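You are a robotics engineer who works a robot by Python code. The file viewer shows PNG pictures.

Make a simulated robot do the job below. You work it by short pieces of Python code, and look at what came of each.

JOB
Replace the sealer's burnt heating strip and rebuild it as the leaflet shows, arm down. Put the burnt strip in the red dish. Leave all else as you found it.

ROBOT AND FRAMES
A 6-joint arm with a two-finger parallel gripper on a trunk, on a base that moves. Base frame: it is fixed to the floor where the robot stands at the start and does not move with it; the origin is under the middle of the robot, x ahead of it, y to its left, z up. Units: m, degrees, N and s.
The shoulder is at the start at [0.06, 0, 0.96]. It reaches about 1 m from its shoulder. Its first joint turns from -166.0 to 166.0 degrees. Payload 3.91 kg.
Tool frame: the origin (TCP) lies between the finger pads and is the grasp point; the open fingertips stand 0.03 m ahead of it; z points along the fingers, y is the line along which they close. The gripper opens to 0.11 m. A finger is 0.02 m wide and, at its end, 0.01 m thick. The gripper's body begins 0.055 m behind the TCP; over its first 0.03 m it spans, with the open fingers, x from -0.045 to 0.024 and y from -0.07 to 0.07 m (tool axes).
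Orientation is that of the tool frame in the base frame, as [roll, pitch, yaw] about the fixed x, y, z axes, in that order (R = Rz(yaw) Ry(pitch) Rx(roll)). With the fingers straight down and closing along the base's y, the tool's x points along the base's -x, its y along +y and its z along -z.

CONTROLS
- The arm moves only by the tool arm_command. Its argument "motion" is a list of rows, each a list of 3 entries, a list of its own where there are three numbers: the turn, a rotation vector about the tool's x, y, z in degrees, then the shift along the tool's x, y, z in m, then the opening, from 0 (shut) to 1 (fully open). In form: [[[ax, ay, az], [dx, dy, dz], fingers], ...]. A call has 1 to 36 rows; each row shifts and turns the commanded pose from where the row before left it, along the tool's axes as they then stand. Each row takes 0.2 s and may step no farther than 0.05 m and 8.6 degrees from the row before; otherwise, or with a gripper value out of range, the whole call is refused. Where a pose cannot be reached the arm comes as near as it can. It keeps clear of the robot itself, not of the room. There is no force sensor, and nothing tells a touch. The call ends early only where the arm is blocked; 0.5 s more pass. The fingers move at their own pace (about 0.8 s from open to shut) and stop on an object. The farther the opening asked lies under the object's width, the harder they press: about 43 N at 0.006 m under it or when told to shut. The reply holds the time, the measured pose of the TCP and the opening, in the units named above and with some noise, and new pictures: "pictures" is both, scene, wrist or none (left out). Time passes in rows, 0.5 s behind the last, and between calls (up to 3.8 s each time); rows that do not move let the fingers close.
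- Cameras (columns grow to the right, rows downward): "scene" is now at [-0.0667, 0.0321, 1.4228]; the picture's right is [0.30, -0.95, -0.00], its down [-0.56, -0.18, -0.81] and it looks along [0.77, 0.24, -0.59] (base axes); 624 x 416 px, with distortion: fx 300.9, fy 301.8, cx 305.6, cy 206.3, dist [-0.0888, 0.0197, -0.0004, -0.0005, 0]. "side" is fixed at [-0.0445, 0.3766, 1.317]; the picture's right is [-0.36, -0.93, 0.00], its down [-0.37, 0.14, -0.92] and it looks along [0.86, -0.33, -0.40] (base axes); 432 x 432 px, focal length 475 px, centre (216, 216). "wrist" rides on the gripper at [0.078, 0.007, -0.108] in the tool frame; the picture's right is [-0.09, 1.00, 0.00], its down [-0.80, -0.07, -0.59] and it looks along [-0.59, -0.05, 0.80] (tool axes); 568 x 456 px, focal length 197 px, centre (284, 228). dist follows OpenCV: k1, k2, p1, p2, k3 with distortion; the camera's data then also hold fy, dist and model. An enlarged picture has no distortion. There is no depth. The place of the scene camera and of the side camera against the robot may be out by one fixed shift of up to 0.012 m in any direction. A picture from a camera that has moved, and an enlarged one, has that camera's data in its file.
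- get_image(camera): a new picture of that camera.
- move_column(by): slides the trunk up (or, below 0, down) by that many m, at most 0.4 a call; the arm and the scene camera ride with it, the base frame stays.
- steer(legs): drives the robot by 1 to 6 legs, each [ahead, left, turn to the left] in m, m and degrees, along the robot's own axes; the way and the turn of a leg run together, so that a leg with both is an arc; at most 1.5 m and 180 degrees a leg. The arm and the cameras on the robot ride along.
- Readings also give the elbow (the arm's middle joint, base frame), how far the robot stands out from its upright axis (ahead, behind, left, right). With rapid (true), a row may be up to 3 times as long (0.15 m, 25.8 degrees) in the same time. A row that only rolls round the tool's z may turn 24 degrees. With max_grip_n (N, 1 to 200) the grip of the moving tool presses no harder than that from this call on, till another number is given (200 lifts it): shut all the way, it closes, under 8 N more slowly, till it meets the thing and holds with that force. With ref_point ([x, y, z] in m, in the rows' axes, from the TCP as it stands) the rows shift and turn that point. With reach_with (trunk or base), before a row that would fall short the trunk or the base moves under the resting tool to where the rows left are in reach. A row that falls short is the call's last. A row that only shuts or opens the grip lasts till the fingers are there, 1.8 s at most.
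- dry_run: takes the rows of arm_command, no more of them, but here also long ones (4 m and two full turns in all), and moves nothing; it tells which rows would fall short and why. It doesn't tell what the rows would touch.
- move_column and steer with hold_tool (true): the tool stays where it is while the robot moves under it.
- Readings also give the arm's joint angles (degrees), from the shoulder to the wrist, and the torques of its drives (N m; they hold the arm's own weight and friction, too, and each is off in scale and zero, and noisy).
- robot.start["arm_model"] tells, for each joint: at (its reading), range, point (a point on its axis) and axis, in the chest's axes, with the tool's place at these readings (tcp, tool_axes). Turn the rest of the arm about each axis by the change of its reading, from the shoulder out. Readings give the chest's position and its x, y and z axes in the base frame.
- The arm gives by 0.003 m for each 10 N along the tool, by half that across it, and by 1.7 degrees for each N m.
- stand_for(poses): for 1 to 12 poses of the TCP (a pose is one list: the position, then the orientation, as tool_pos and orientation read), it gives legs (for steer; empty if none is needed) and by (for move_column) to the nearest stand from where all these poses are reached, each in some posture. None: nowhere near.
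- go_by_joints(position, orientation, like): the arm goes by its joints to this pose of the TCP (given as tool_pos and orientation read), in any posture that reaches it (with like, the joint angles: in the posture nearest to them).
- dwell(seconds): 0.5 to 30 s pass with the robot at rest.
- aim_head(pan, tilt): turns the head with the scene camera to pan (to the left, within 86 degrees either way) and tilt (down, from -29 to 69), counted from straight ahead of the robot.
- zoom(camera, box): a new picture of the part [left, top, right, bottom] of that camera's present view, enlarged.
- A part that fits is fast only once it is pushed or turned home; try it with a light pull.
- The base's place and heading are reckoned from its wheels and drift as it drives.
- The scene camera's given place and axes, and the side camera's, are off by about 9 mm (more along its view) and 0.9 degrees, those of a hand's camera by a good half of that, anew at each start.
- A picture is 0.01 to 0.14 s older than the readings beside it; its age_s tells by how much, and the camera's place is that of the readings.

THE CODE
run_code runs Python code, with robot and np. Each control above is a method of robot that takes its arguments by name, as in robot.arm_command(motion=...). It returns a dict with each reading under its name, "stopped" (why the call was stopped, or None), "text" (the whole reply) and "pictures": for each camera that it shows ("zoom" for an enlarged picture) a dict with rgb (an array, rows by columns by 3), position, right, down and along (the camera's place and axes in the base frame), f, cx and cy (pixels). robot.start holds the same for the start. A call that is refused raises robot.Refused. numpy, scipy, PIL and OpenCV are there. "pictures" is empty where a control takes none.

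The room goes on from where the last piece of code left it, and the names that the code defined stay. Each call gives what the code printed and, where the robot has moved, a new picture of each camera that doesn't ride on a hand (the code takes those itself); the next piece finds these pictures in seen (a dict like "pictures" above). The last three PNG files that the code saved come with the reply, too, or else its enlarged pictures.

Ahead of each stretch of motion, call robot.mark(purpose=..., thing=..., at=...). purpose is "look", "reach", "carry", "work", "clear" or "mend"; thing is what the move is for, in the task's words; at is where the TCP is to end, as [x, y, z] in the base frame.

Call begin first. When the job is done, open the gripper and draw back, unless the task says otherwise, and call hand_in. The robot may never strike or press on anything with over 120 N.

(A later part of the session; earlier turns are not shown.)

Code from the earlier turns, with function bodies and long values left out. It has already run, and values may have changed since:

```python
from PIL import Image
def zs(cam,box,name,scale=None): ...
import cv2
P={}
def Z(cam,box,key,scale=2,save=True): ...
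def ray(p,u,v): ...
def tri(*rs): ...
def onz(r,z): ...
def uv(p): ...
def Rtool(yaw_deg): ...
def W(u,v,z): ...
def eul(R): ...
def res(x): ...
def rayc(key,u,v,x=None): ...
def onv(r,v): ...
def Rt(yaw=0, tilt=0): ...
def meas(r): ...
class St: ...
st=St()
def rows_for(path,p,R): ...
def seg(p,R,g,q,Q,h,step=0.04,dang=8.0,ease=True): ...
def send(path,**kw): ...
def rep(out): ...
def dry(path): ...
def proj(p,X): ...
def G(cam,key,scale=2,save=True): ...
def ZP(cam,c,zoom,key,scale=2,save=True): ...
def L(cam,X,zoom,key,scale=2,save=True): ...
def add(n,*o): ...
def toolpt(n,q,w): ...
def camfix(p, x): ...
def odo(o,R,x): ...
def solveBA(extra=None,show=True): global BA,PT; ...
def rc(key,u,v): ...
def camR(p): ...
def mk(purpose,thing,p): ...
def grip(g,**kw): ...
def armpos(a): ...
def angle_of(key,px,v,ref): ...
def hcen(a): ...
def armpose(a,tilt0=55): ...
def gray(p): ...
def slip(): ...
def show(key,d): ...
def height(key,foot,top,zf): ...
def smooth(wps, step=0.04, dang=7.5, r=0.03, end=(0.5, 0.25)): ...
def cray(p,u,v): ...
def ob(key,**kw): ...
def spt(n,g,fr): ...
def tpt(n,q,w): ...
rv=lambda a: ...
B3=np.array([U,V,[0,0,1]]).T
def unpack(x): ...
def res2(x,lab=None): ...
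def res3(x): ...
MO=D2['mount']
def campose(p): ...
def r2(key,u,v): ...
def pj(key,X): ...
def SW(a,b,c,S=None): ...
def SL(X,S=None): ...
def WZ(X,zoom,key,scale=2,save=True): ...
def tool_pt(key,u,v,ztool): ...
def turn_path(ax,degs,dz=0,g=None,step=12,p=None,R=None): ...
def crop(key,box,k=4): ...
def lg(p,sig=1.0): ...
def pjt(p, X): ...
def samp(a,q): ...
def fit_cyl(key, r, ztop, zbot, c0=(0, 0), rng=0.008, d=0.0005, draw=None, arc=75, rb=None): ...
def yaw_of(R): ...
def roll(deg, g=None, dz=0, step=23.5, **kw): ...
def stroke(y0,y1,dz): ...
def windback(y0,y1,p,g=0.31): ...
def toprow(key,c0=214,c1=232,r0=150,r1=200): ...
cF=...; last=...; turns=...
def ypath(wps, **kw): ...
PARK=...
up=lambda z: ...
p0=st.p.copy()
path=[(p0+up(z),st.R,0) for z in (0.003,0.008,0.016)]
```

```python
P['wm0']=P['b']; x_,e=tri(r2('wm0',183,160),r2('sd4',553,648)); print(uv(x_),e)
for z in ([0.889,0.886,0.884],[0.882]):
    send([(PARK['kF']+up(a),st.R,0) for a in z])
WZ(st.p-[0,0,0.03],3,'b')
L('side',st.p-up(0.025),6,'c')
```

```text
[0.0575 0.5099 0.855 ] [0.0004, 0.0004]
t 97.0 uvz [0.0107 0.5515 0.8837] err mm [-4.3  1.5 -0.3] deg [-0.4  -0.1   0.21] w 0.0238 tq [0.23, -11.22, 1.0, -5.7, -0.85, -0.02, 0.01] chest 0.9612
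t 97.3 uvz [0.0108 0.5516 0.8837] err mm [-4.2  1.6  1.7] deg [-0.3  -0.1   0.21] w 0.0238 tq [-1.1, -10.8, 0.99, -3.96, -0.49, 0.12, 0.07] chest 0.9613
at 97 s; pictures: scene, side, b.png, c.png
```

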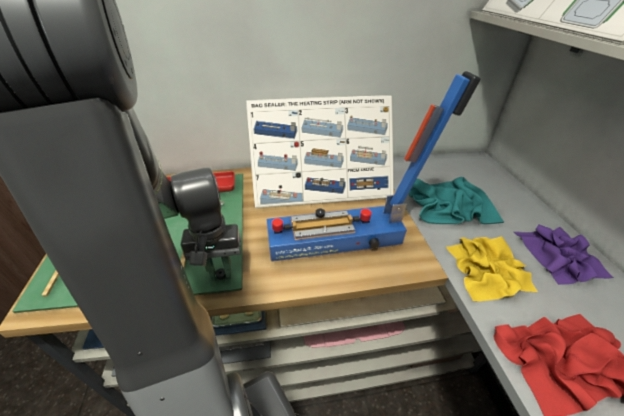

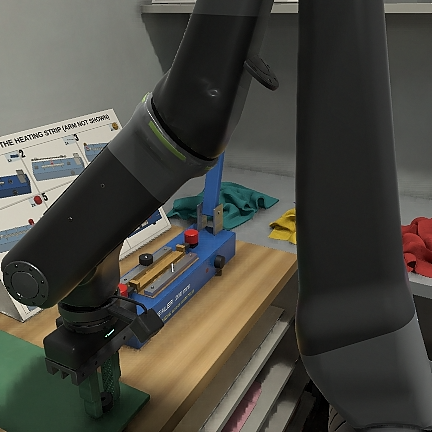

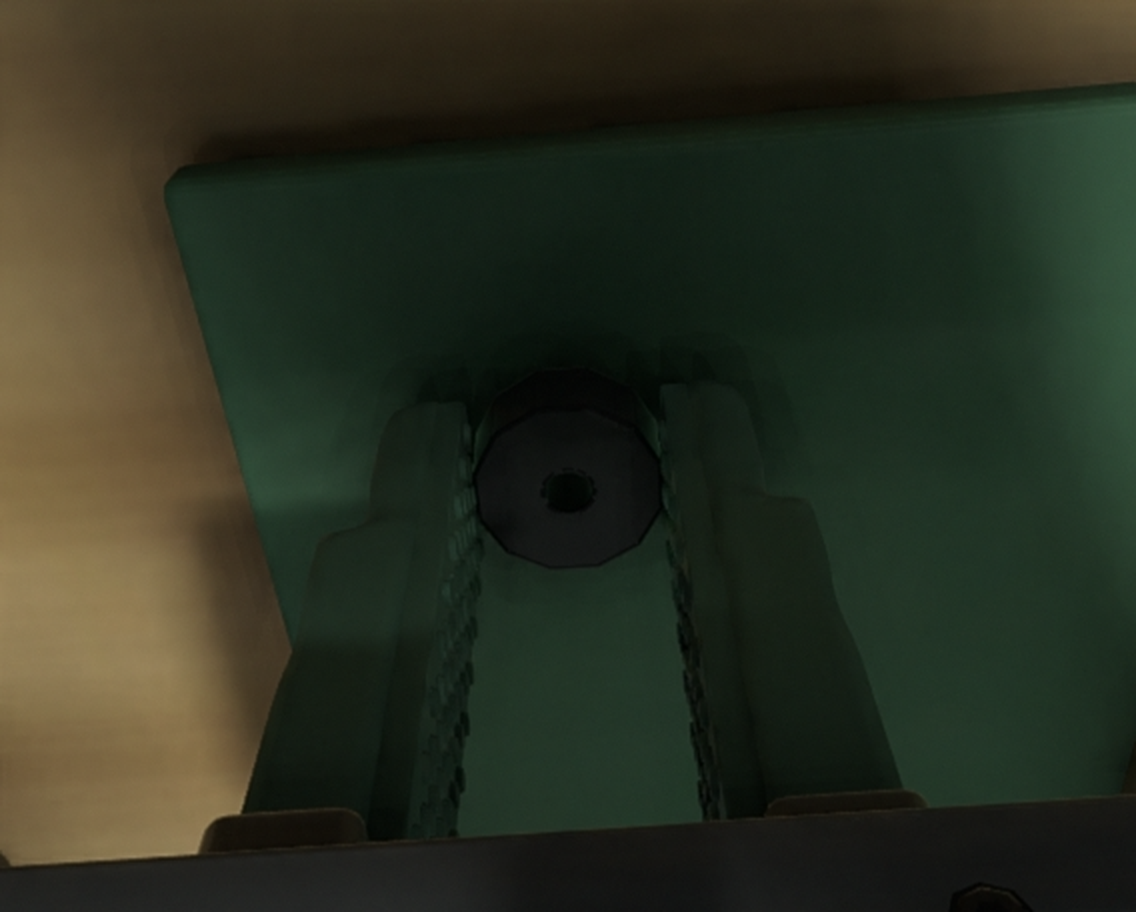

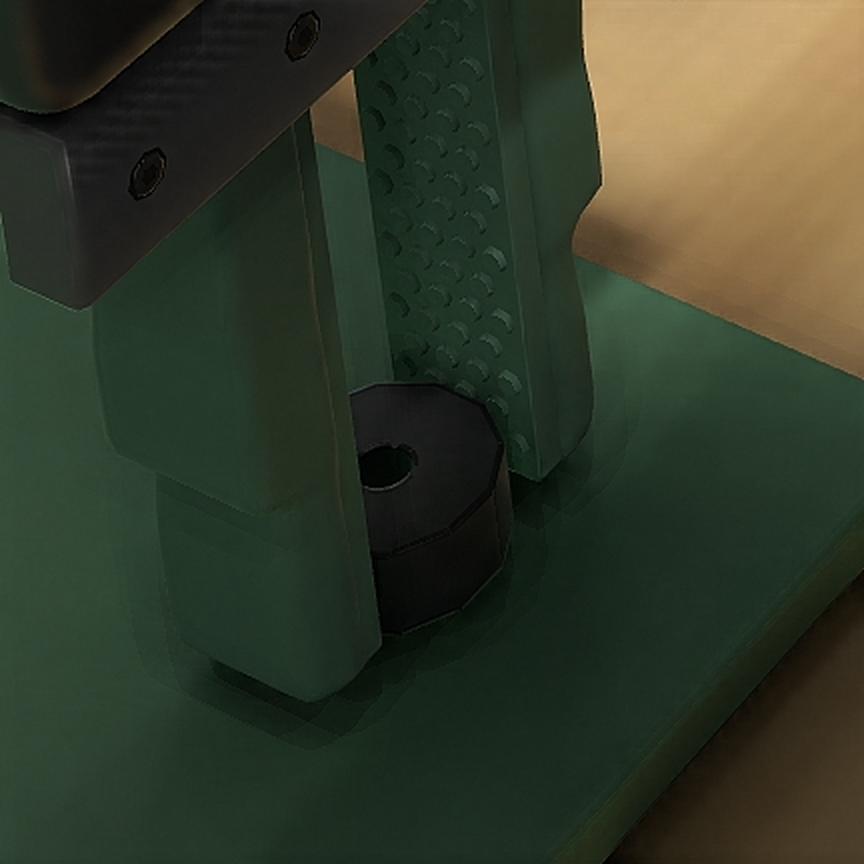

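```python
MATZ=0.8515
SE=np.array([0.2617,0.6346,0.8978,1.0])
mk('clear',"the front knob",PARK['kF']+up(0.92))
send([(PARK['kF']+up(0.8845),st.R,0)]); grip(0.33)
WZ(st.p-[0,0,0.024],5,'pk_kF',save=False); print(fit_cyl('pk_kF',0.012,0.0205,0.0315,draw='a.png'))
cB=SW(0,0.0268,0.0424)
mk('reach',"the back knob",cB)
send(ypath([(PARK['kF']+up(0.99),70,0.33),(cB+up(0.06),-66,0.33),(cB+up(0.016),-74,0.33)],dang=8.3,r=[0.05,0.03]))
WZ(st.p-[0,0,0.04],5,'k1',save=False); c,s_=fit_cyl('k1',0.012,0.0205+0.016,0.0315+0.016,draw='b.png'); print(c,s_,st.last['joint angles'])
```

```text
t 97.6 uvz [0.0108 0.5514 0.8837] err mm [-4.2  1.4 -0.8] deg [-0.3  -0.1   0.21] w 0.0238 tq [-0.81, -12.27, 1.04, -5.01, -0.76, 0.18, 0.07] chest 0.9612
t 98.4 uvz [0.0106 0.5512 0.8839] err mm [-4.4  1.2 -0.6] deg [-0.4  -0.1   0.21] w 0.0368 tq [-0.16, -11.8, 0.94, -5.97, -0.81, -0.02, 0.01] chest 0.9612
(array([ 0.001 , -0.0001]), np.float32(0.31931078))
t 103.5 uvz [0.2596 0.6609 0.9541] err mm [-1.7 -0.5 -2.1] deg [ 0.12 -0.07  0.11] w 0.0368 tq [-0.41, -19.28, 1.01, -8.1, -1.04, -0.04, -0.01] chest 0.9597
[0.0011 0.0012] 0.46706498 [41.8, 32.3, 0.0, 81.4, 0.0, 66.3, 144.1]
at 104 s; pictures: scene, side, a.png, b.png
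```

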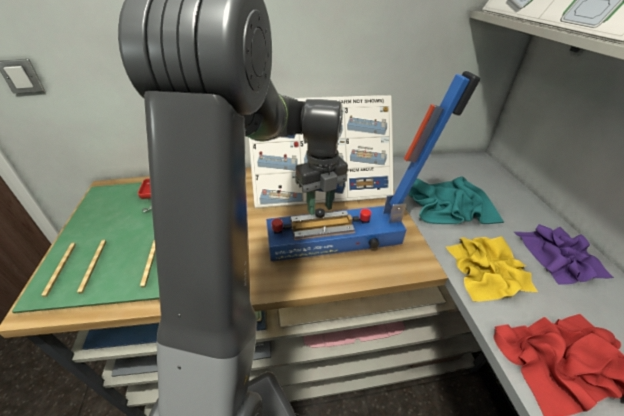

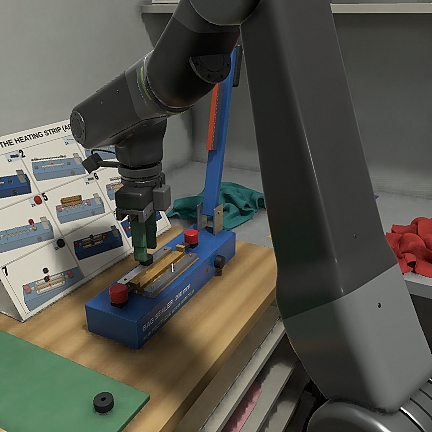

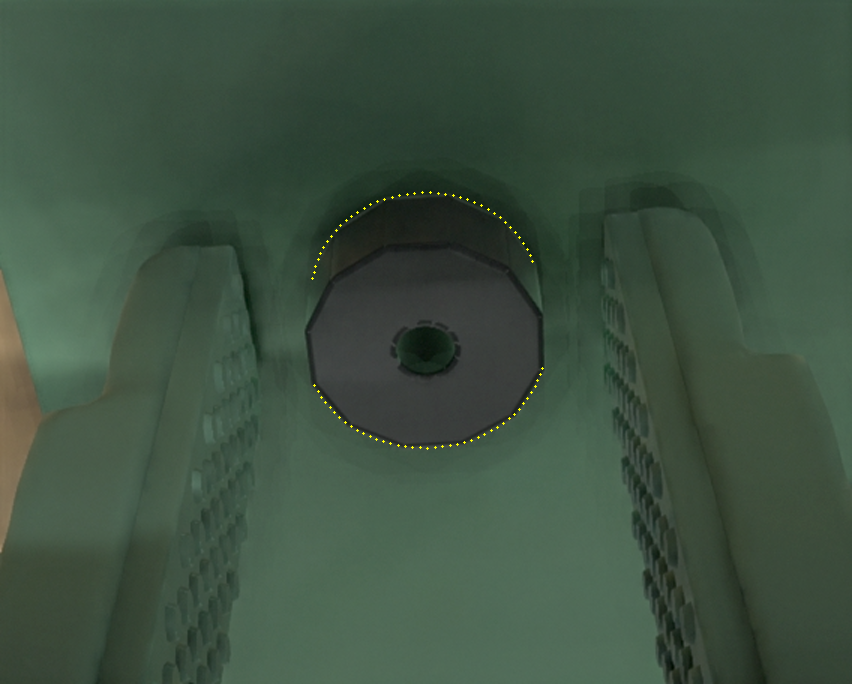

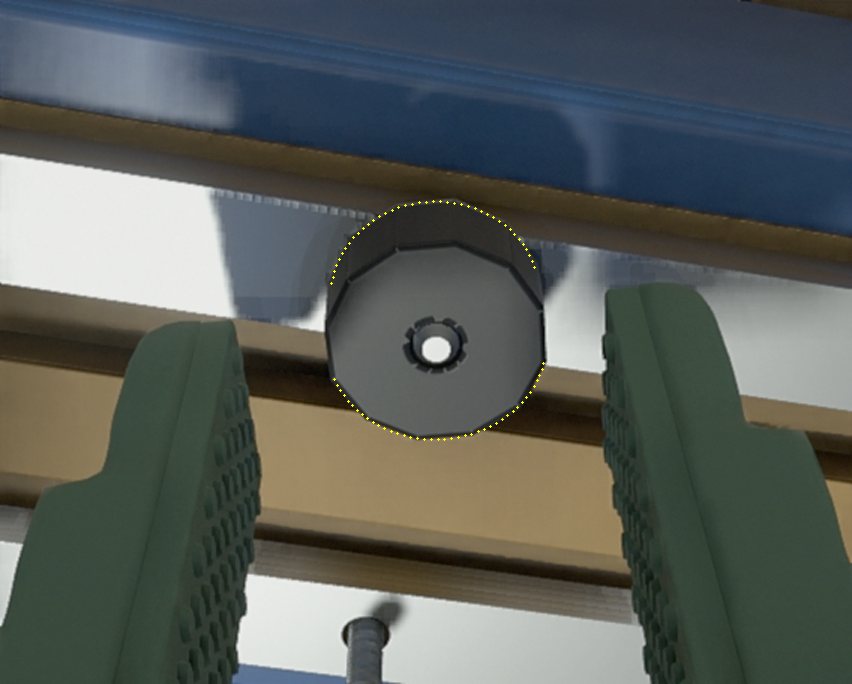

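```python
AX=np.array([0.0008,0.0002])
def corr(c): d=np.array(c)-AX; return st.R@np.array([d[0],d[1],0])
cB=cB+corr(c)
send(smooth([(cB+up(0.006),st.R,st.g),(cB,st.R,st.g)],step=0.012,r=0.003))
WZ(st.p-[0,0,0.024],5,'k1',save=False); print(fit_cyl('k1',0.012,0.0205,0.0315))
mk('work',"the back knob",cB)
grip(0,max_grip_n=15)
stroke(-74,236,0.003); turns=310
L('side',W(0.267,0.62,0.92),6,'dk5'); last=toprow('dk5',58,74,110,160); print(last)
WZ(st.p-[0,0,0.024],5,'k1',save=False); print(fit_cyl('k1',0.012,0.0205,0.0315,draw='a.png'))
```

```text
t 104.7 uvz [0.2601 0.6627 0.9391] err mm [-2.1  0.8 -1.1] deg [ 0.03 -0.1   0.11] w 0.0368 tq [-0.66, -19.51, 1.05, -7.78, -1.05, -0.08, 0.06] chest 0.9597
(array([0.0017, 0.0001]), np.float32(0.47088343))
t 106.2 uvz [0.2603 0.6629 0.9386] err mm [-1.8  1.  -1.6] deg [-0.36 -0.21  0.01] w 0.024 tq [-1.46, -19.95, 0.98, -7.82, -0.69, 0.03, 0.04] chest 0.9597
t 109.5 uvz [0.2596 0.6633 0.9415] err mm [-2.6  1.3 -1.7] deg [-0.08  0.06  0.21] w 0.024 tq [-1.05, -22.46, 1.03, -10.14, -1.1, 0.02, 0.07] chest 0.9597
150.63859649119223
(array([0.0017, 0.0003]), np.float32(0.48557827))
at 109 s; pictures: scene, side, dk5.png, a.png
```

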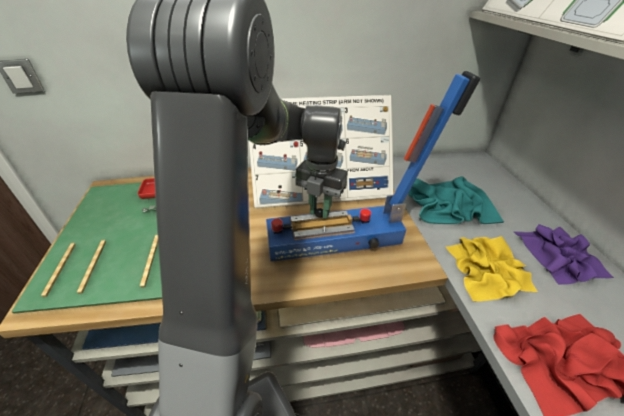

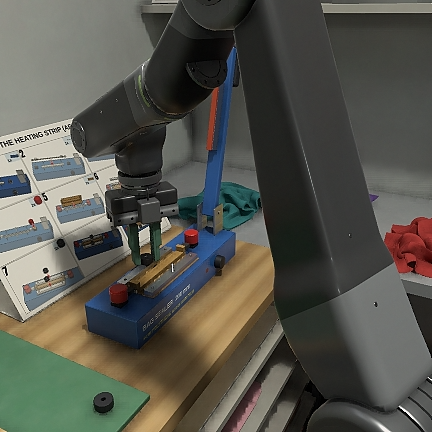

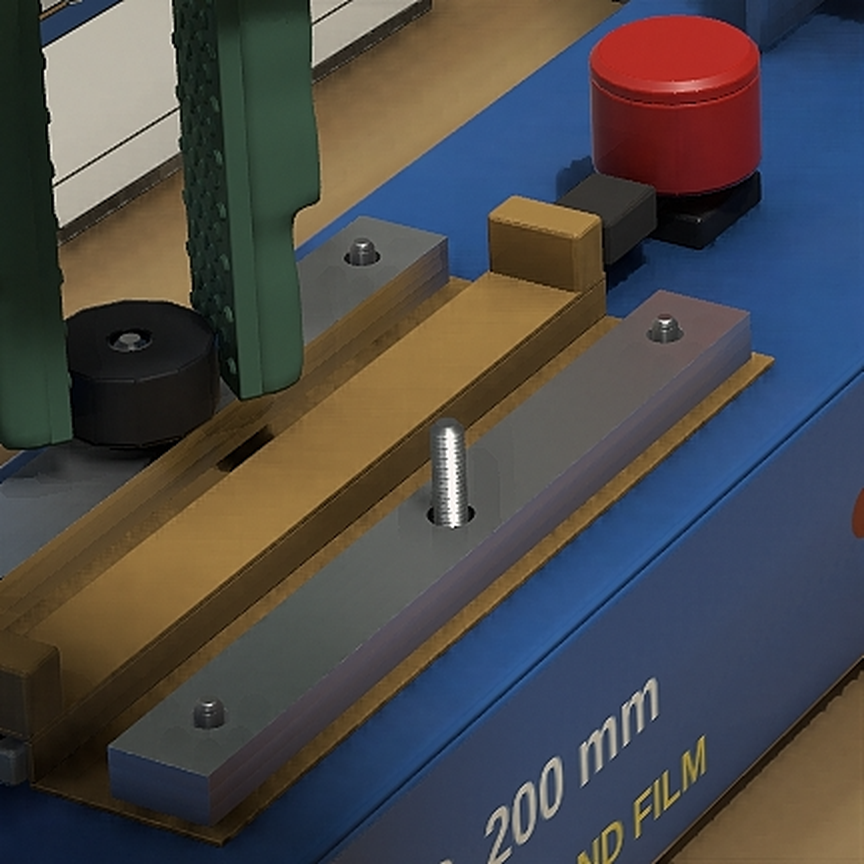

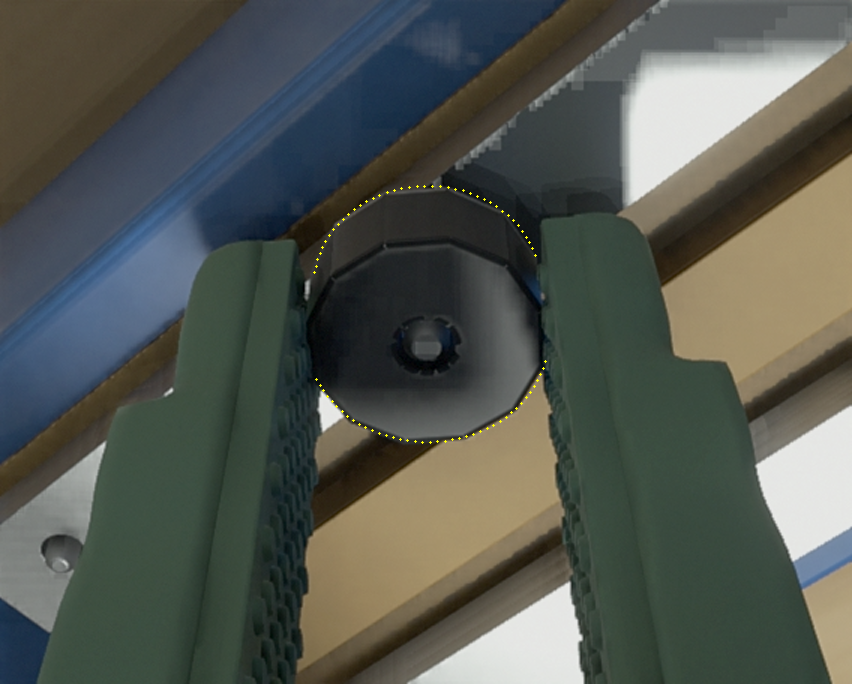

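```python
for i in range(5):
    cB=cB+up(0.0007)
    windback(236,-94,cB); grip(0); stroke(-94,236,0.003 if turns<900 else 0.004); turns+=330
    L('side',W(0.267,0.62,0.92),6,'dk5'); t_=toprow('dk5',58,74,110,155); print('turned',turns,'rise mm',(last-t_)*0.33)
    if not 0.3<(last-t_)*0.33<1.2 or st.last['stopped']: break
    last=t_
```

```text
t 110.0 uvz [0.2582 0.663  0.9419] err mm [-4.   1.1 -1.3] deg [-0.08  0.06  0.11] w 0.0336 tq [-0.19, -18.53, 1.04, -8.28, -1.03, 0.07, -0.01] chest 0.9598
t 113.6 uvz [0.2588 0.6613 0.9396] err mm [-3.3 -0.7 -1.3] deg [-0.4   0.03 -0.19] w 0.0336 tq [-0.63, -19.5, 1.06, -7.68, -1.13, -0.06, -0.02] chest 0.9597
t 115.0 uvz [0.2595 0.6613 0.9392] err mm [-2.7 -0.7 -1.7] deg [-0.09  0.11 -0.19] w 0.024 tq [-1.54, -18.95, 1.06, -8.29, -0.84, 0.25, 0.08] chest 0.9597
t 118.6 uvz [0.2599 0.6626 0.9403] err mm [-2.3  0.7 -3.6] deg [-0.47  0.2   0.11] w 0.0235 tq [-0.04, -20.55, 0.96, -10.84, -1.7, -0.75, 0.03] chest 0.9597
turned 640 rise mm 0.6819868421048725
t 120.1 uvz [0.2604 0.6626 0.9438] err mm [-1.7  0.6 -0.1] deg [0.19 0.11 0.21] w 0.0335 tq [-0.6, -19.46, 0.96, -7.83, -1.04, -0.11, 0.07] chest 0.9597
t 123.8 uvz [0.2605 0.6613 0.941 ] err mm [-1.6 -0.7 -0.6] deg [-0.3   0.02 -0.09] w 0.0335 tq [-0.6, -18.91, 1.07, -8.24, -1.02, 0.07, -0.02] chest 0.9597
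t 125.0 uvz [0.2607 0.6615 0.9413] err mm [-1.4 -0.4 -0.3] deg [-0.09  0.11 -0.19] w 0.0237 tq [-1.48, -19.97, 1.03, -8.09, -0.87, 0.05, 0.08] chest 0.9597
t 128.6 uvz [0.2603 0.662  0.9406] err mm [-1.9  0.1 -4. ] deg [-0.08  0.06  0.11] w 0.0235 tq [0.35, -20.66, 0.96, -9.47, -1.47, -0.11, 0.04] chest 0.9597
turned 970 rise mm 0.7141447368401126
t 129.5 uvz [0.2609 0.6616 0.9446] err mm [-1.2 -0.3 -0. ] deg [-0.08  0.06  0.11] w 0.034 tq [-0.21, -19.11, 0.97, -8.02, -0.96, 0.0, 0.04] chest 0.9598
t 133.1 uvz [0.2607 0.6615 0.9421] err mm [-1.4 -0.4 -0.2] deg [-0.32 -0.28 -0.29] w 0.034 tq [-0.63, -19.47, 1.1, -7.77, -1.08, -0.11, 0.0] chest 0.9597
t 134.3 uvz [0.2606 0.6618 0.9425] err mm [-1.6 -0.2  0.2] deg [-0.22 -0.28 -0.29] w 0.0237 tq [-1.61, -19.12, 0.98, -8.33, -0.85, 0.26, 0.07] chest 0.9597
t 137.9 uvz [0.2599 0.6625 0.9433] err mm [-2.3  0.6 -3. ] deg [-0.11 -0.17  0.31] w 0.0236 tq [0.97, -22.18, 1.04, -8.61, -1.57, 0.6, 0.06] chest 0.959
turned 1300 rise mm 0.8079965675109645
t 138.8 uvz [0.2597 0.6614 0.9458] err mm [-2.5 -0.6 -0.5] deg [-0.14 -0.03  0.01] w 0.0335 tq [-0.73, -18.73, 1.02, -8.39, -1.08, 0.02, 0.08] chest 0.959
t 142.6 uvz [0.2613 0.662  0.9429] err mm [-0.9  0.  -0.1] deg [-0.19  0.11 -0.19] w 0.0335 tq [-0.09, -19.02, 0.97, -8.13, -1.0, 0.03, 0.0] chest 0.9598
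t 143.9 uvz [0.2608 0.6627 0.9419] err mm [-1.3  0.8 -1.1] deg [-0.31 -0.18 -0.09] w 0.0238 tq [-0.95, -19.18, 0.96, -8.28, -0.56, 0.11, 0.0] chest 0.9598
t 147.6 uvz [0.2613 0.6625 0.9476] err mm [-0.9  0.5  0.6] deg [ 0.03 -0.14  0.11] w 0.0236 tq [0.47, -18.56, 0.93, -7.91, -1.09, 0.41, 0.05] chest 0.9598
turned 1630 rise mm 4.434319539022055
at 148 s; pictures: scene, side, dk5.png
```

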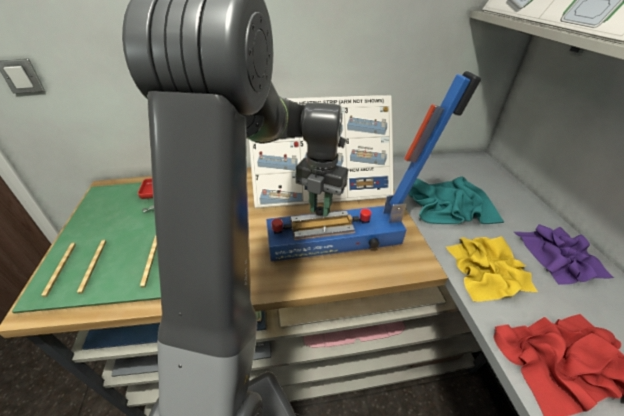

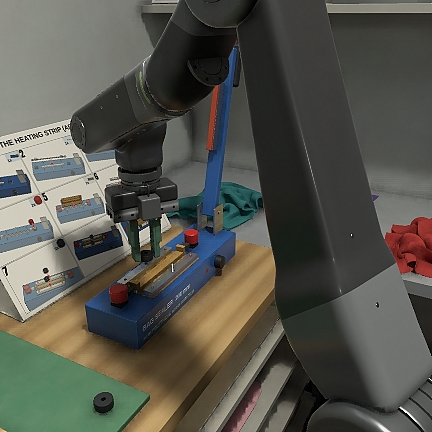

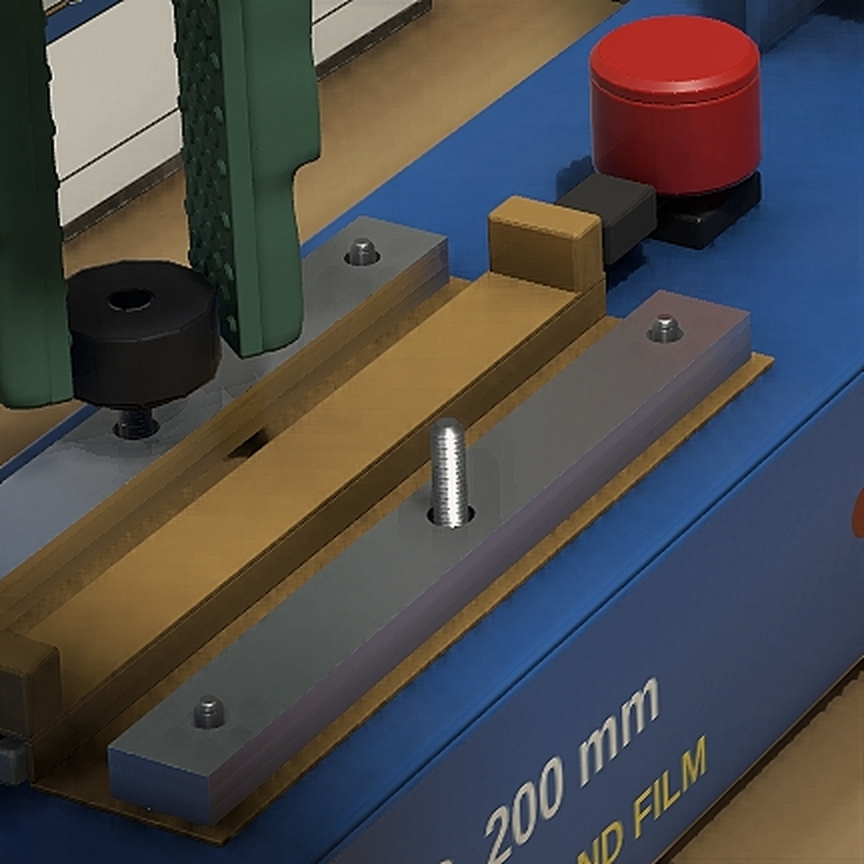

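```python
st.yaw=236
mk('carry',"the back knob",PARK['kB']+up(0.8845))
p0=st.p.copy()
path=[(p0+up(z),st.R,0) for z in (0.003,0.008,0.016)]
send(path)
WZ(st.p-[0,0,0.03],5,'kB_up',save=False)
send(ypath([(p0+up(0.05),231,0),(PARK['kB']+up(0.985),100,0),(PARK['kB']+up(0.895),90,0)],dang=8.3,r=[0.02,0.05])+[(PARK['kB']+up(z),Rt(90),0) for z in (0.890,0.8865,0.884)])
L('side',st.p-up(0.025),6,'c')
# finger profile from an earlier wrist picture, on the plane of the finger's front face
def tool_x(key,u,v,x):
    d=MO[1]@cray(P[key],u,v); o=MO[0]; return o+d*(x-o[0])/d[0]
for px in [(386,322),(347,323),(300,326),(272,342),(253,380),(236,450),(229,520),(153,545)]: print(px,tool_x('kF1',*px,0.0094))
for px in [(727,294),(770,288),(825,288),(858,306),(880,370),(900,470),(976,484)]: print(px,tool_x('kF1',*px,0.0094))
```

```text
t 148.7 uvz [0.2604 0.6623 0.9635] err mm [-1.8  0.4  0.5] deg [-0.19 -0.11 -0.19] w 0.0236 tq [-0.07, -18.5, 1.02, -8.65, -1.04, 0.04, 0.0] chest 0.9598
t 153.8 uvz [0.0132 0.5851 0.8836] err mm [-1.8 -0.9 -0.4] deg [ 0.1  -0.1   0.21] w 0.0239 tq [-1.16, -13.45, 1.04, -5.02, -0.56, -0.06, 0.06] chest 0.9606
(386, 322) [ 0.0094 -0.0133  0.0303]
(347, 323) [ 0.0094 -0.0164  0.0306]
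(300, 326) [ 0.0094 -0.0201  0.0308]
(272, 342) [ 0.0094 -0.022   0.0285]
(253, 380) [ 0.0094 -0.0228  0.0227]
(236, 450) [ 0.0094 -0.0227  0.0128]
(229, 520) [ 0.0094 -0.022   0.0037]
(153, 545) [ 0.0094 -0.0268  0.0014]
(727, 294) [0.0094 0.0129 0.0304]
(770, 288) [0.0094 0.0162 0.0308]
(825, 288) [0.0094 0.0204 0.0301]
(858, 306) [0.0094 0.0225 0.0267]
(880, 370) [0.0094 0.0228 0.0169]
(900, 470) [0.0094 0.0223 0.0036]
(976, 484) [0.0094 0.0268 0.0013]
at 154 s; pictures: scene, side, c.png
```

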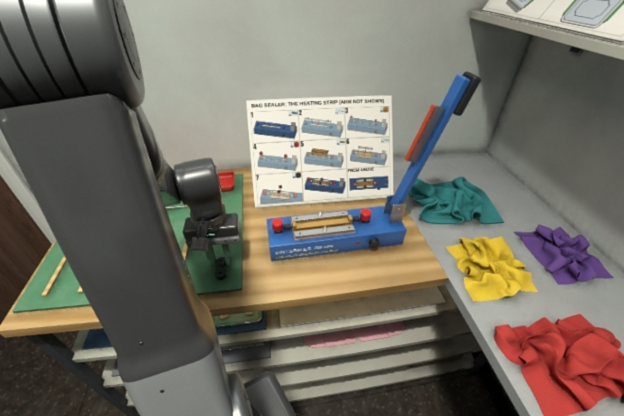

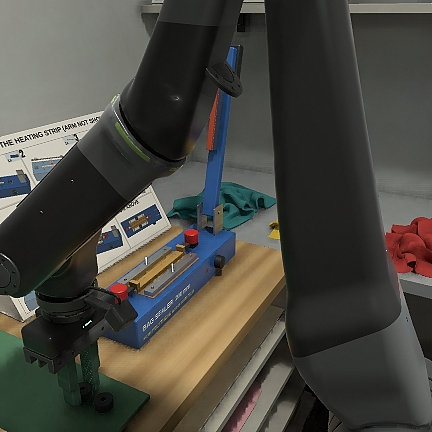

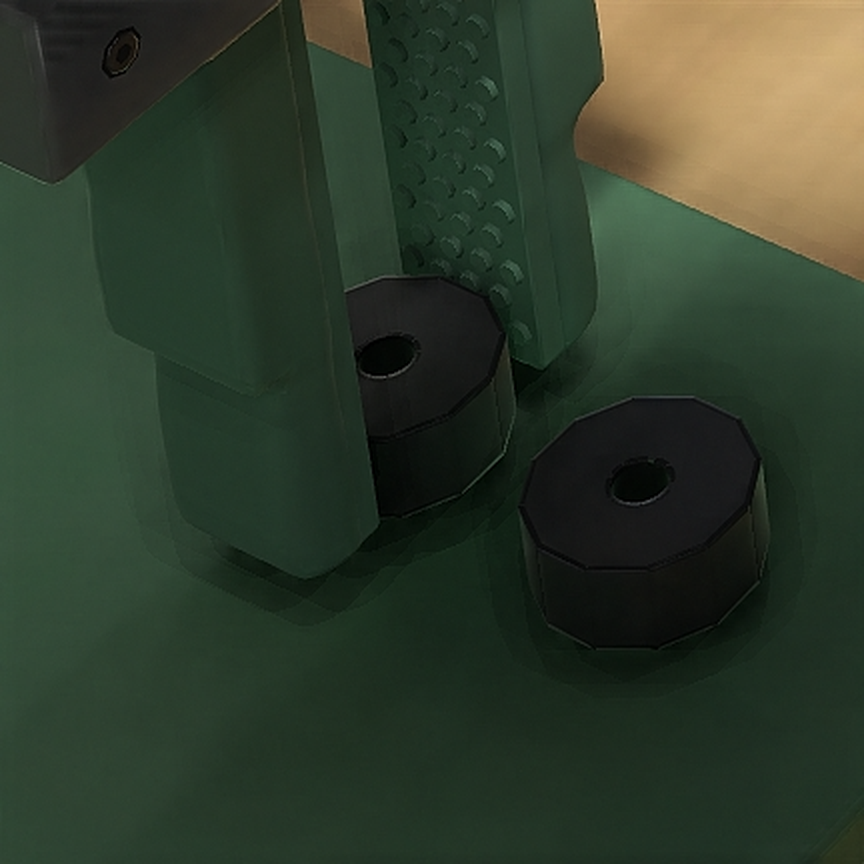

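```python
from scipy.optimize import minimize
def line(A,B,n,nrm):
    t=np.linspace(0,1,n)[:,None]; return np.array(A)*(1-t)+np.array(B)*t,np.tile(np.array(nrm,float),(n,1))
def circ(c,r,n,a0=0,a1=360):
    th=np.radians(np.linspace(a0,a1,n,endpoint=(a1-a0<360))); N=np.c_[np.cos(th),np.sin(th),0*th]; return np.array(c)+N*r,N
def cat(*m): return np.vstack([a for a,b in m]),np.vstack([b for a,b in m])
def rect(cx,cy,hx,hy,z,nx=24,ny=6,ends=(1,1),sides=(1,1)):
    m=[]
    if sides[0]: m.append(line((cx-hx*.97,cy-hy,z),(cx+hx*.97,cy-hy,z),nx,(0,-1,0)))
    if sides[1]: m.append(line((cx-hx*.97,cy+hy,z),(cx+hx*.97,cy+hy,z),nx,(0,1,0)))
    if ends[0]: m.append(line((cx-hx,cy-hy*.8,z),(cx-hx,cy+hy*.8,z),ny,(-1,0,0)))
    if ends[1]: m.append(line((cx+hx,cy-hy*.8,z),(cx+hx,cy+hy*.8,z),ny,(1,0,0)))
    return cat(*m)
def occ_mask(p,w,extra=()):
    m=np.ones(p['rgb'].shape[:2],np.uint8)
    boxes=[((-.0115,.0115),(s*(w/2-.0008),s*(w/2+.012)),(0.0,.0312)) for s in(-1,1)]+[((-.0115,.0115),(s*(w/2-.0008),s*(w/2+.018)),(-.06,.003)) for s in(-1,1)]+[((-.045,.025),(-.075,.075),(-.06,-.053))]+list(extra)
    for bx in boxes:
        C=np.array([[a,b,c] for a in bx[0] for b in bx[1] for c in bx[2]]); q=pjt(p,C)
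        cv2.fillConvexPoly(m,cv2.convexHull(np.clip(q,-5000,5000).astype(np.int32)),0)
    return m
def to_tool(p,S,X,N=None):
    cp,cR=p['cmd']; RS_=B3@rv([0,0,np.radians(S[3])])
    if len(S)>4: RS_=RS_@rv(np.radians([S[4],S[5],0]))
    Xt=(W(*S[:3])+X@RS_.T-cp)@cR
    return Xt if N is None else (Xt,N@RS_.T@cR)
def fit_model(keys,model,S0,free='xyzw',rng=(0.003,0.003,0.6),draw=None,extra=(),d=0.00035,zs=0.002,w=None):
    X,N=model; S0=np.array(S0,float); data=[]
    for k in keys:
        p=P[k]; m=occ_mask(p,p.get('w',st.last['gripper_width']) if w is None else w,extra); q=pjt(p,to_tool(p,S0,X)); h,w_=m.shape
        me=cv2.erode(m,np.ones((7,7),np.uint8))
        ok=(q[:,0]>12)&(q[:,0]<w_-12)&(q[:,1]>12)&(q[:,1]<h-12); ok[ok]=me[q[ok,1].astype(int),q[ok,0].astype(int)]>0
        if ok.sum(): data.append((p,lg(p,0.8),lg(p,1.6),X[ok],N[ok]))
    def score(S,coarse=False):
        tot=0;n=0
        for p,a,a2,Xo,No in data:
            Xt,Nt=to_tool(p,S,Xo,No); dd=d*(1.6 if coarse else 1); A=a2 if coarse else a
            e=np.linalg.norm(samp(A,pjt(p,Xt+Nt*dd))-samp(A,pjt(p,Xt-Nt*dd)),axis=-1); tot+=np.sqrt(e+0.004).sum(); n+=len(e)
        return tot/n
    S=S0.copy()
    gr=lambda r_,s_:np.arange(-r_,r_+1e-9,s_) if r_>0 else [0]
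    for it in range(2):
        S=max((S+np.r_[0,b,0,c,np.zeros(len(S)-4)] for b in gr(rng[1]*('y' in free)/(1+it*2),0.0004) for c in gr(rng[2]*('w' in free)/(1+it),0.3)),key=lambda s:score(s,True))
        S=max((S+np.r_[a,0,0,0,np.zeros(len(S)-4)] for a in gr(rng[0]*('x' in free)/(1+it*2),0.0003)),key=lambda s:score(s,True))
    idx=['xyzwrp'.index(c) for c in free]; sc=np.array([0.0004,0.0004,0.0008,0.2,0.3,0.3])[idx]
    for coarse in (True,False):
        def f(z):
            s=S.copy(); s[idx]+=z*sc; return -score(s,coarse)+0.002*((s[2]-S0[2])/zs)**2
        o=minimize(f,np.zeros(len(idx)),method='Nelder-Mead',options=dict(initial_simplex=np.vstack([np.zeros(len(idx)),np.eye(len(idx))]),xatol=0.02,fatol=1e-5))
        S[idx]+=o.x*sc
    if draw:
        ims=[]
        for p,a,a2,Xo,No in data:
            k=2 if len(data)==1 else 1.25
            im=cv2.resize((np.clip((p['rgb']/255.)**0.75,0,1)*255).astype(np.uint8),None,fx=k,fy=k,interpolation=cv2.INTER_CUBIC)
            for q in pjt(p,to_tool(p,S,Xo)): cv2.circle(im,(int((q[0]+.5)*k),int((q[1]+.5)*k)),1,(255,0,255),-1)
            ims.append(im)
        Image.fromarray(np.hstack(ims)).save(draw)
    return S,score(S)
PB,PA=0.0269,0.0598
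def barm(cy,z=0.0089): return cat(rect(0,cy,0.0717,0.00795,z,40,8),circ((-PA,cy,z),0.0027,8),circ((PA,cy,z),0.0027,8))
M_both=cat(barm(-PB),barm(PB),rect(0,0,0.0735,0.0376,0.001,20,16))
for k in ('wF1','wF2'): P[k]['w']=0.04
S_,sc_=fit_model(['wF1','wF2'],M_both,[0.2641,0.6359,0.8978,1.0],draw='a.png'); print(S_,sc_)
for px in [(423,700),(521,700),(679,700),(781,700),(400,450),(509,450),(677,450),(790,450)]: print(px,SL(onz(r2('wF1',*px),S_[2]+0.009),S_))
```

```text
[0.2645 0.6362 0.8971 1.0646] 0.5440038
(423, 700) [-0.0307 -0.019   0.009 ]
(521, 700) [-0.0296 -0.0087  0.009 ]
(679, 700) [-0.0278  0.008   0.009 ]
(781, 700) [-0.0266  0.0188  0.009 ]
(400, 450) [-0.0543 -0.019   0.009 ]
(509, 450) [-0.0532 -0.0084  0.009 ]
(677, 450) [-0.0514  0.0079  0.009 ]
(790, 450) [-0.0502  0.0189  0.009 ]
at 154 s; pictures: a.png
```

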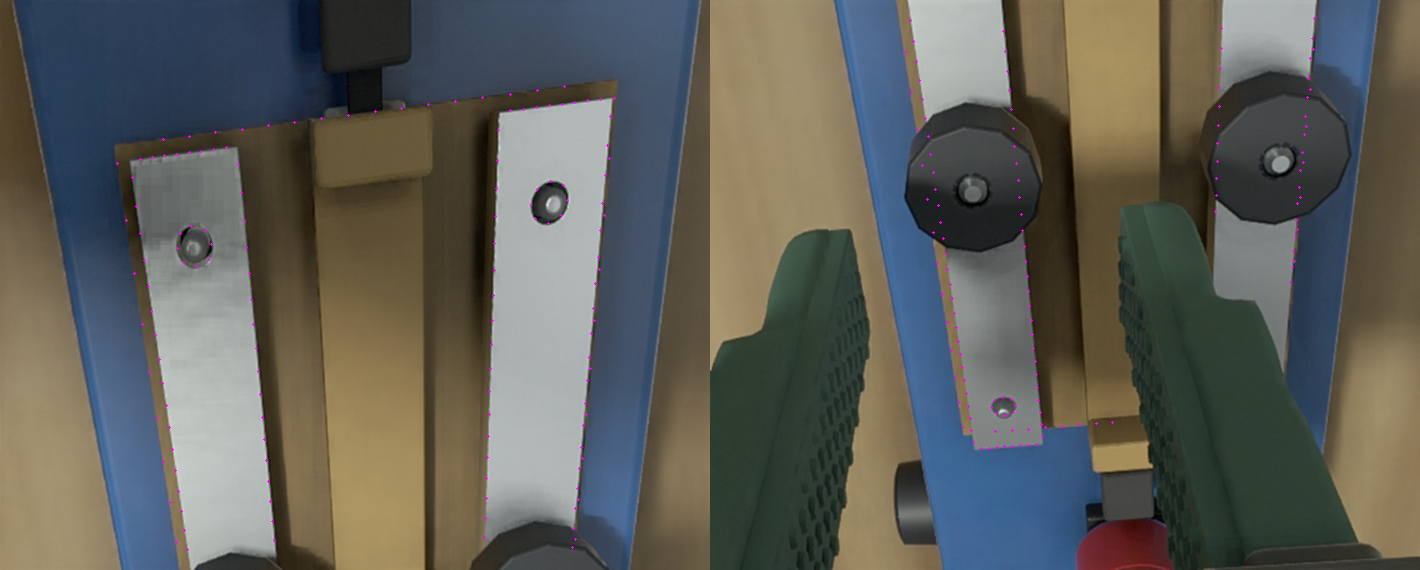

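```python
grip(0.33)
WZ(st.p-[0,0,0.024],5,'pk_kB',save=False); print(fit_cyl('pk_kB',0.012,0.0205,0.0315))
bF=SW(0,-PB-0.0006,0.013+0.03)
mk('reach',"the front clamp bar",bF-up(0.009))
send(ypath([(PARK['kB']+up(0.99),80,0.33),(bF+up(0.05),3,0.166),(bF,1.05,0.166)],dang=8.3,r=[0.05,0.03]))
def shots(tag):
    WZ(st.p+st.R@np.array([0.048,0.006,0.04]),3.6,tag+'1',save=False); WZ(st.p+st.R@np.array([-0.005,0.006,0.035]),3.6,tag+'2',save=False)
    for k in (tag+'1',tag+'2'): P[k]['w']=st.last['gripper_width']
    return [tag+'1',tag+'2']
S_,sc_=fit_model(shots('b'),M_both,SE,draw='a.png'); print(S_,sc_,SL(st.p,S_))
WZ(st.p-[0,0,0.03],6,'b')
```

```text
t 155.3 uvz [0.0136 0.5866 0.8826] err mm [-1.4  0.6 -1.4] deg [0.1  0.1  0.31] w 0.0368 tq [-0.06, -13.44, 0.94, -6.15, -0.84, 0.12, 0.02] chest 0.9606
(array([0.0009, 0.0014]), np.float32(0.32164738))
t 159.4 uvz [0.2616 0.606  0.9405] err mm [-0.6 -1.2 -0.3] deg [-0.4  -0.01 -0.14] w 0.0182 tq [-0.54, -16.71, 1.13, -7.65, -1.01, -0.01, 0.03] chest 0.9589
[0.2611 0.6363 0.895  1.1221] 0.6089539 [ 0.0005 -0.0292  0.0458]
at 159 s; pictures: scene, side, a.png, b.png
```

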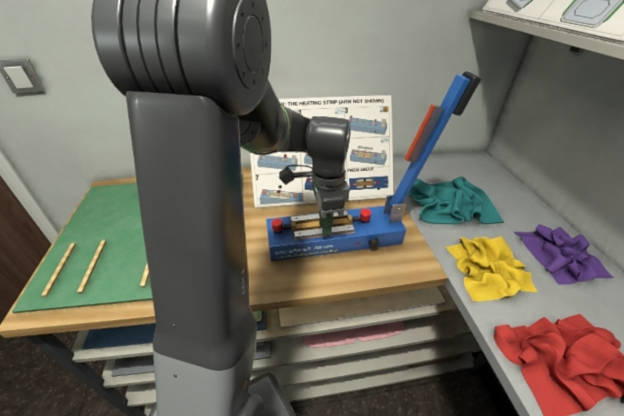

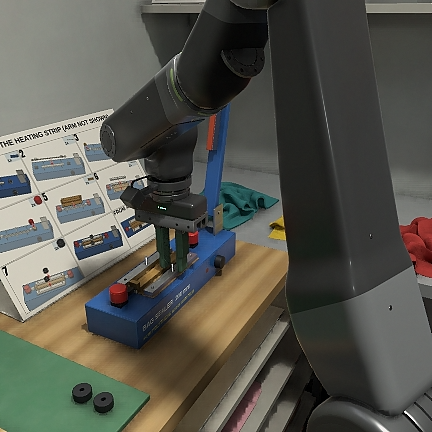

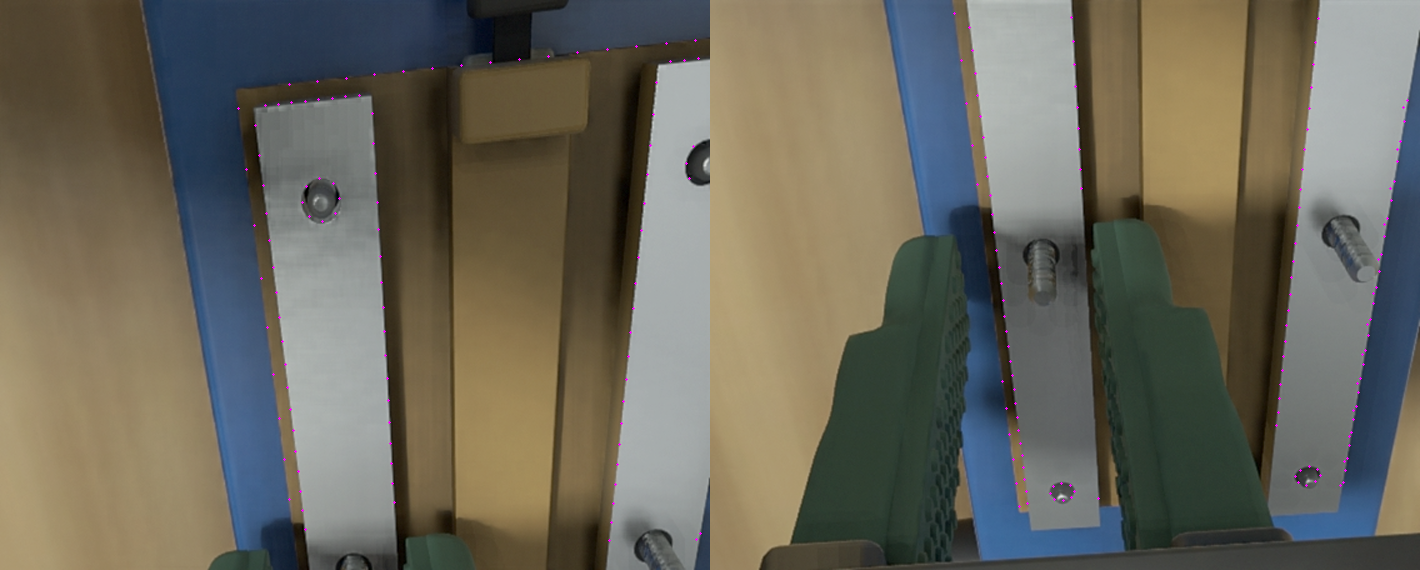

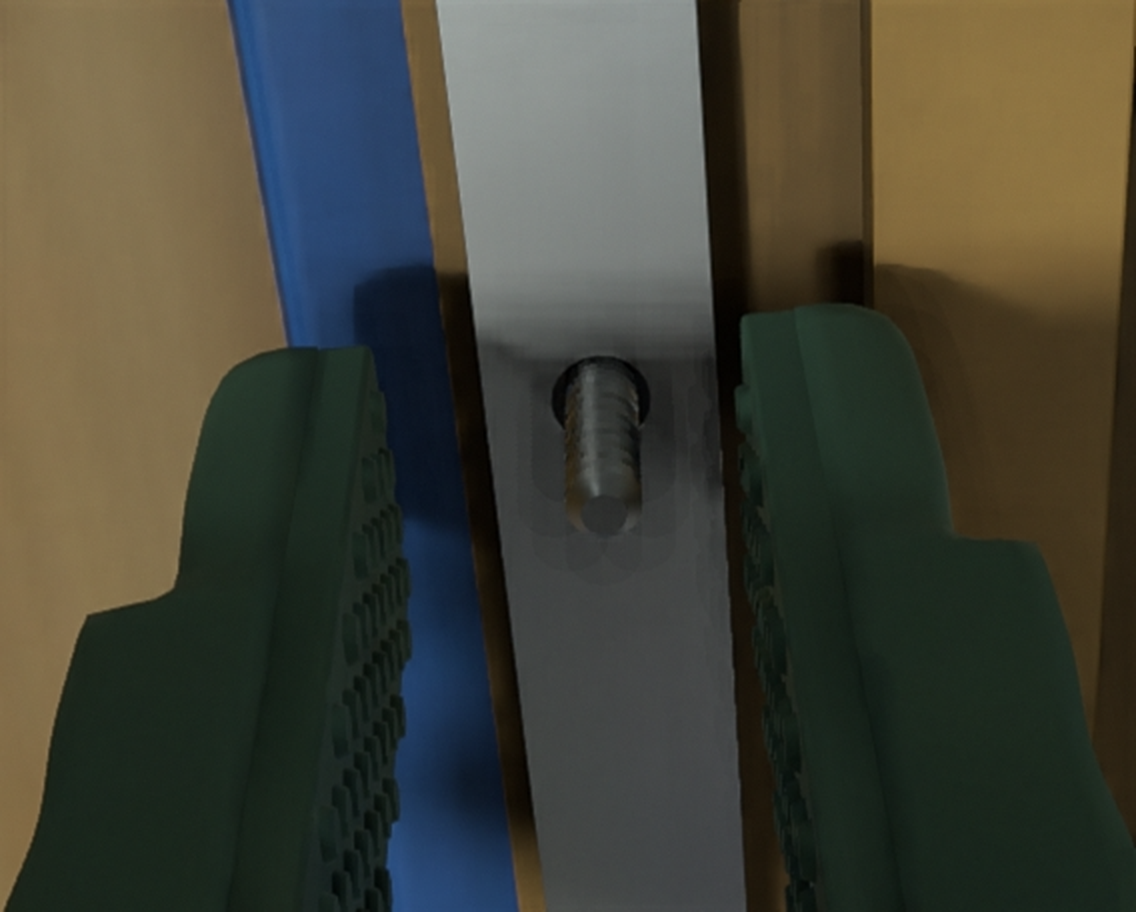

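```python
tg=SW(0,-PB-0.0006,0.0115+0.03,S_)
send([(st.p+(tg-st.p)*np.array([1,1,0.5]),st.R,st.g),(tg,st.R,st.g),(tg,st.R,st.g)])
S_,sc_=fit_model(shots('b'),M_both,S_); print(S_,sc_,SL(st.p,S_))
WZ(st.p-[0,0,0.03],6,'b')
L('side',st.p-up(0.028),6,'c')
```

```text
t 160.4 uvz [0.2618 0.609  0.9363] err mm [ 0.1  0.2 -0.2] deg [-0.4  -0.01 -0.14] w 0.0182 tq [-0.36, -17.4, 1.01, -7.51, -1.0, 0.01, 0.03] chest 0.9589
[0.2616 0.6354 0.8949 1.1025] 0.61588675 [-0.0004 -0.0266  0.0416]
at 160 s; pictures: scene, side, b.png, c.png
```

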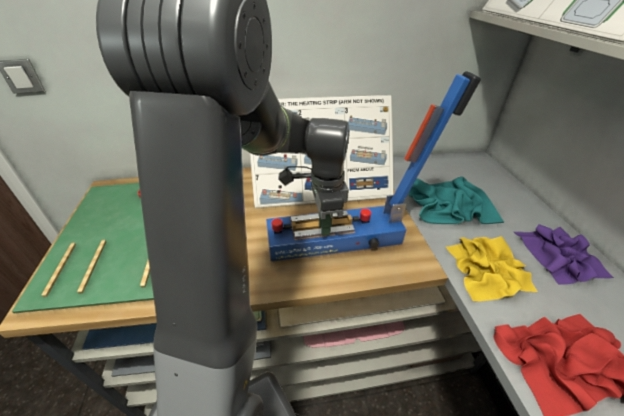

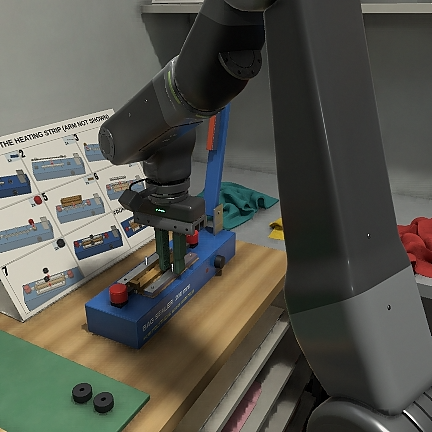

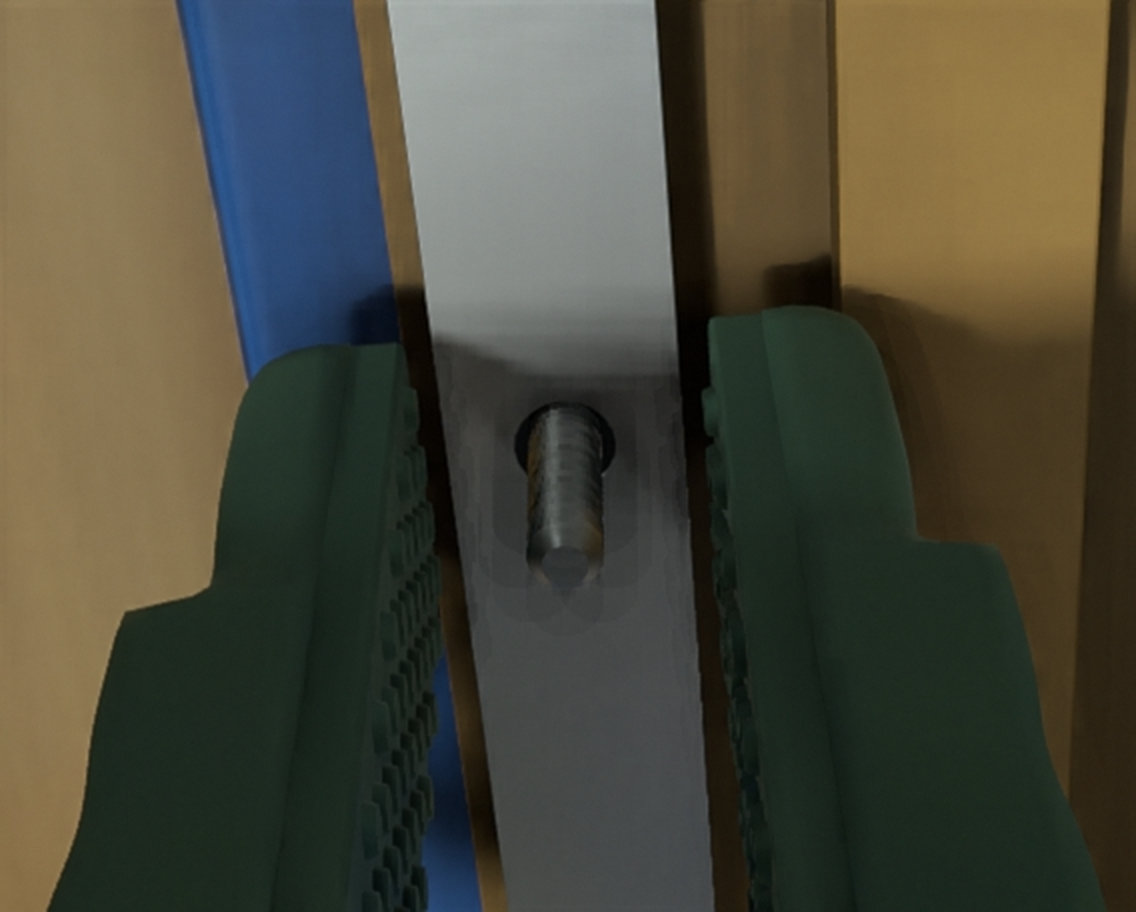

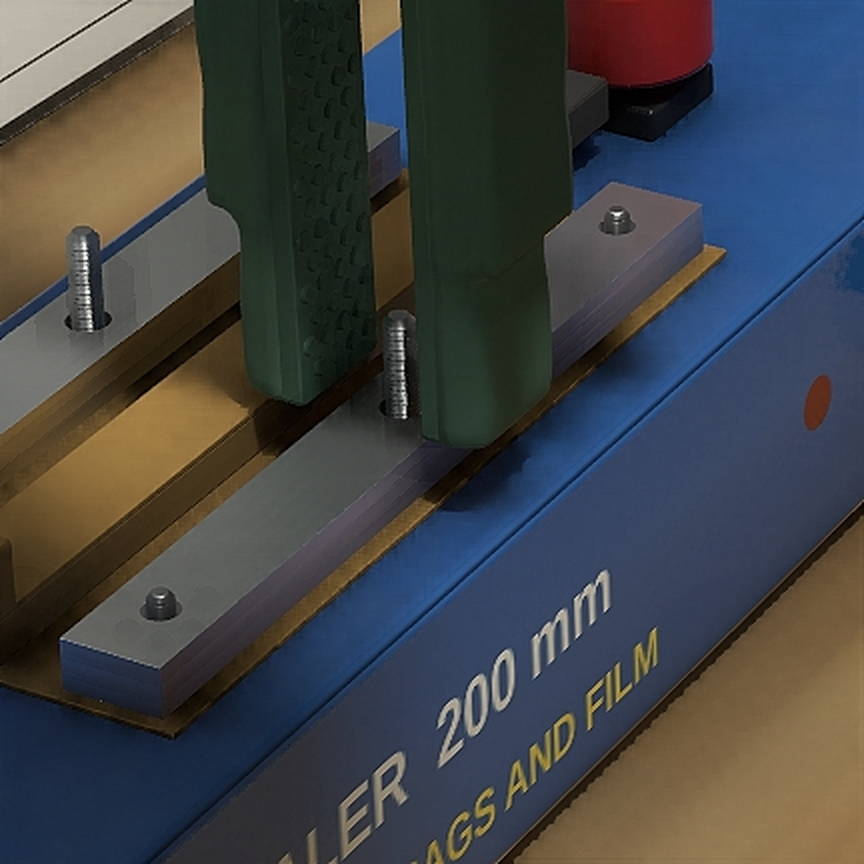

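```python
def nudge(d,n=1,g=None,idle=1,R=None):
    g=st.g if g is None else g; p=st.p.copy(); R=st.R if R is None else R
    return send([(p+d*t,R,g) for t in np.arange(1,n+1)/n]+[(p+d,R,g)]*idle)
nudge(W(0,-0.0009,-0.0015))
S_,sc_=fit_model(shots('b'),M_both,S_); print(S_,sc_,SL(st.p,S_))
WZ(st.p-[0,0,0.03],6,'b')
```

```text
t 161.1 uvz [0.2599 0.6074 0.9355] err mm [-1.8 -0.5  0.5] deg [-0.4  -0.01 -0.14] w 0.0182 tq [-0.66, -16.41, 0.96, -7.37, -0.99, -0.09, 0.05] chest 0.9589
[0.2624 0.6358 0.8946 1.0996] 0.61517256 [-0.0013 -0.0279  0.0404]
at 161 s; pictures: scene, side, b.png
```

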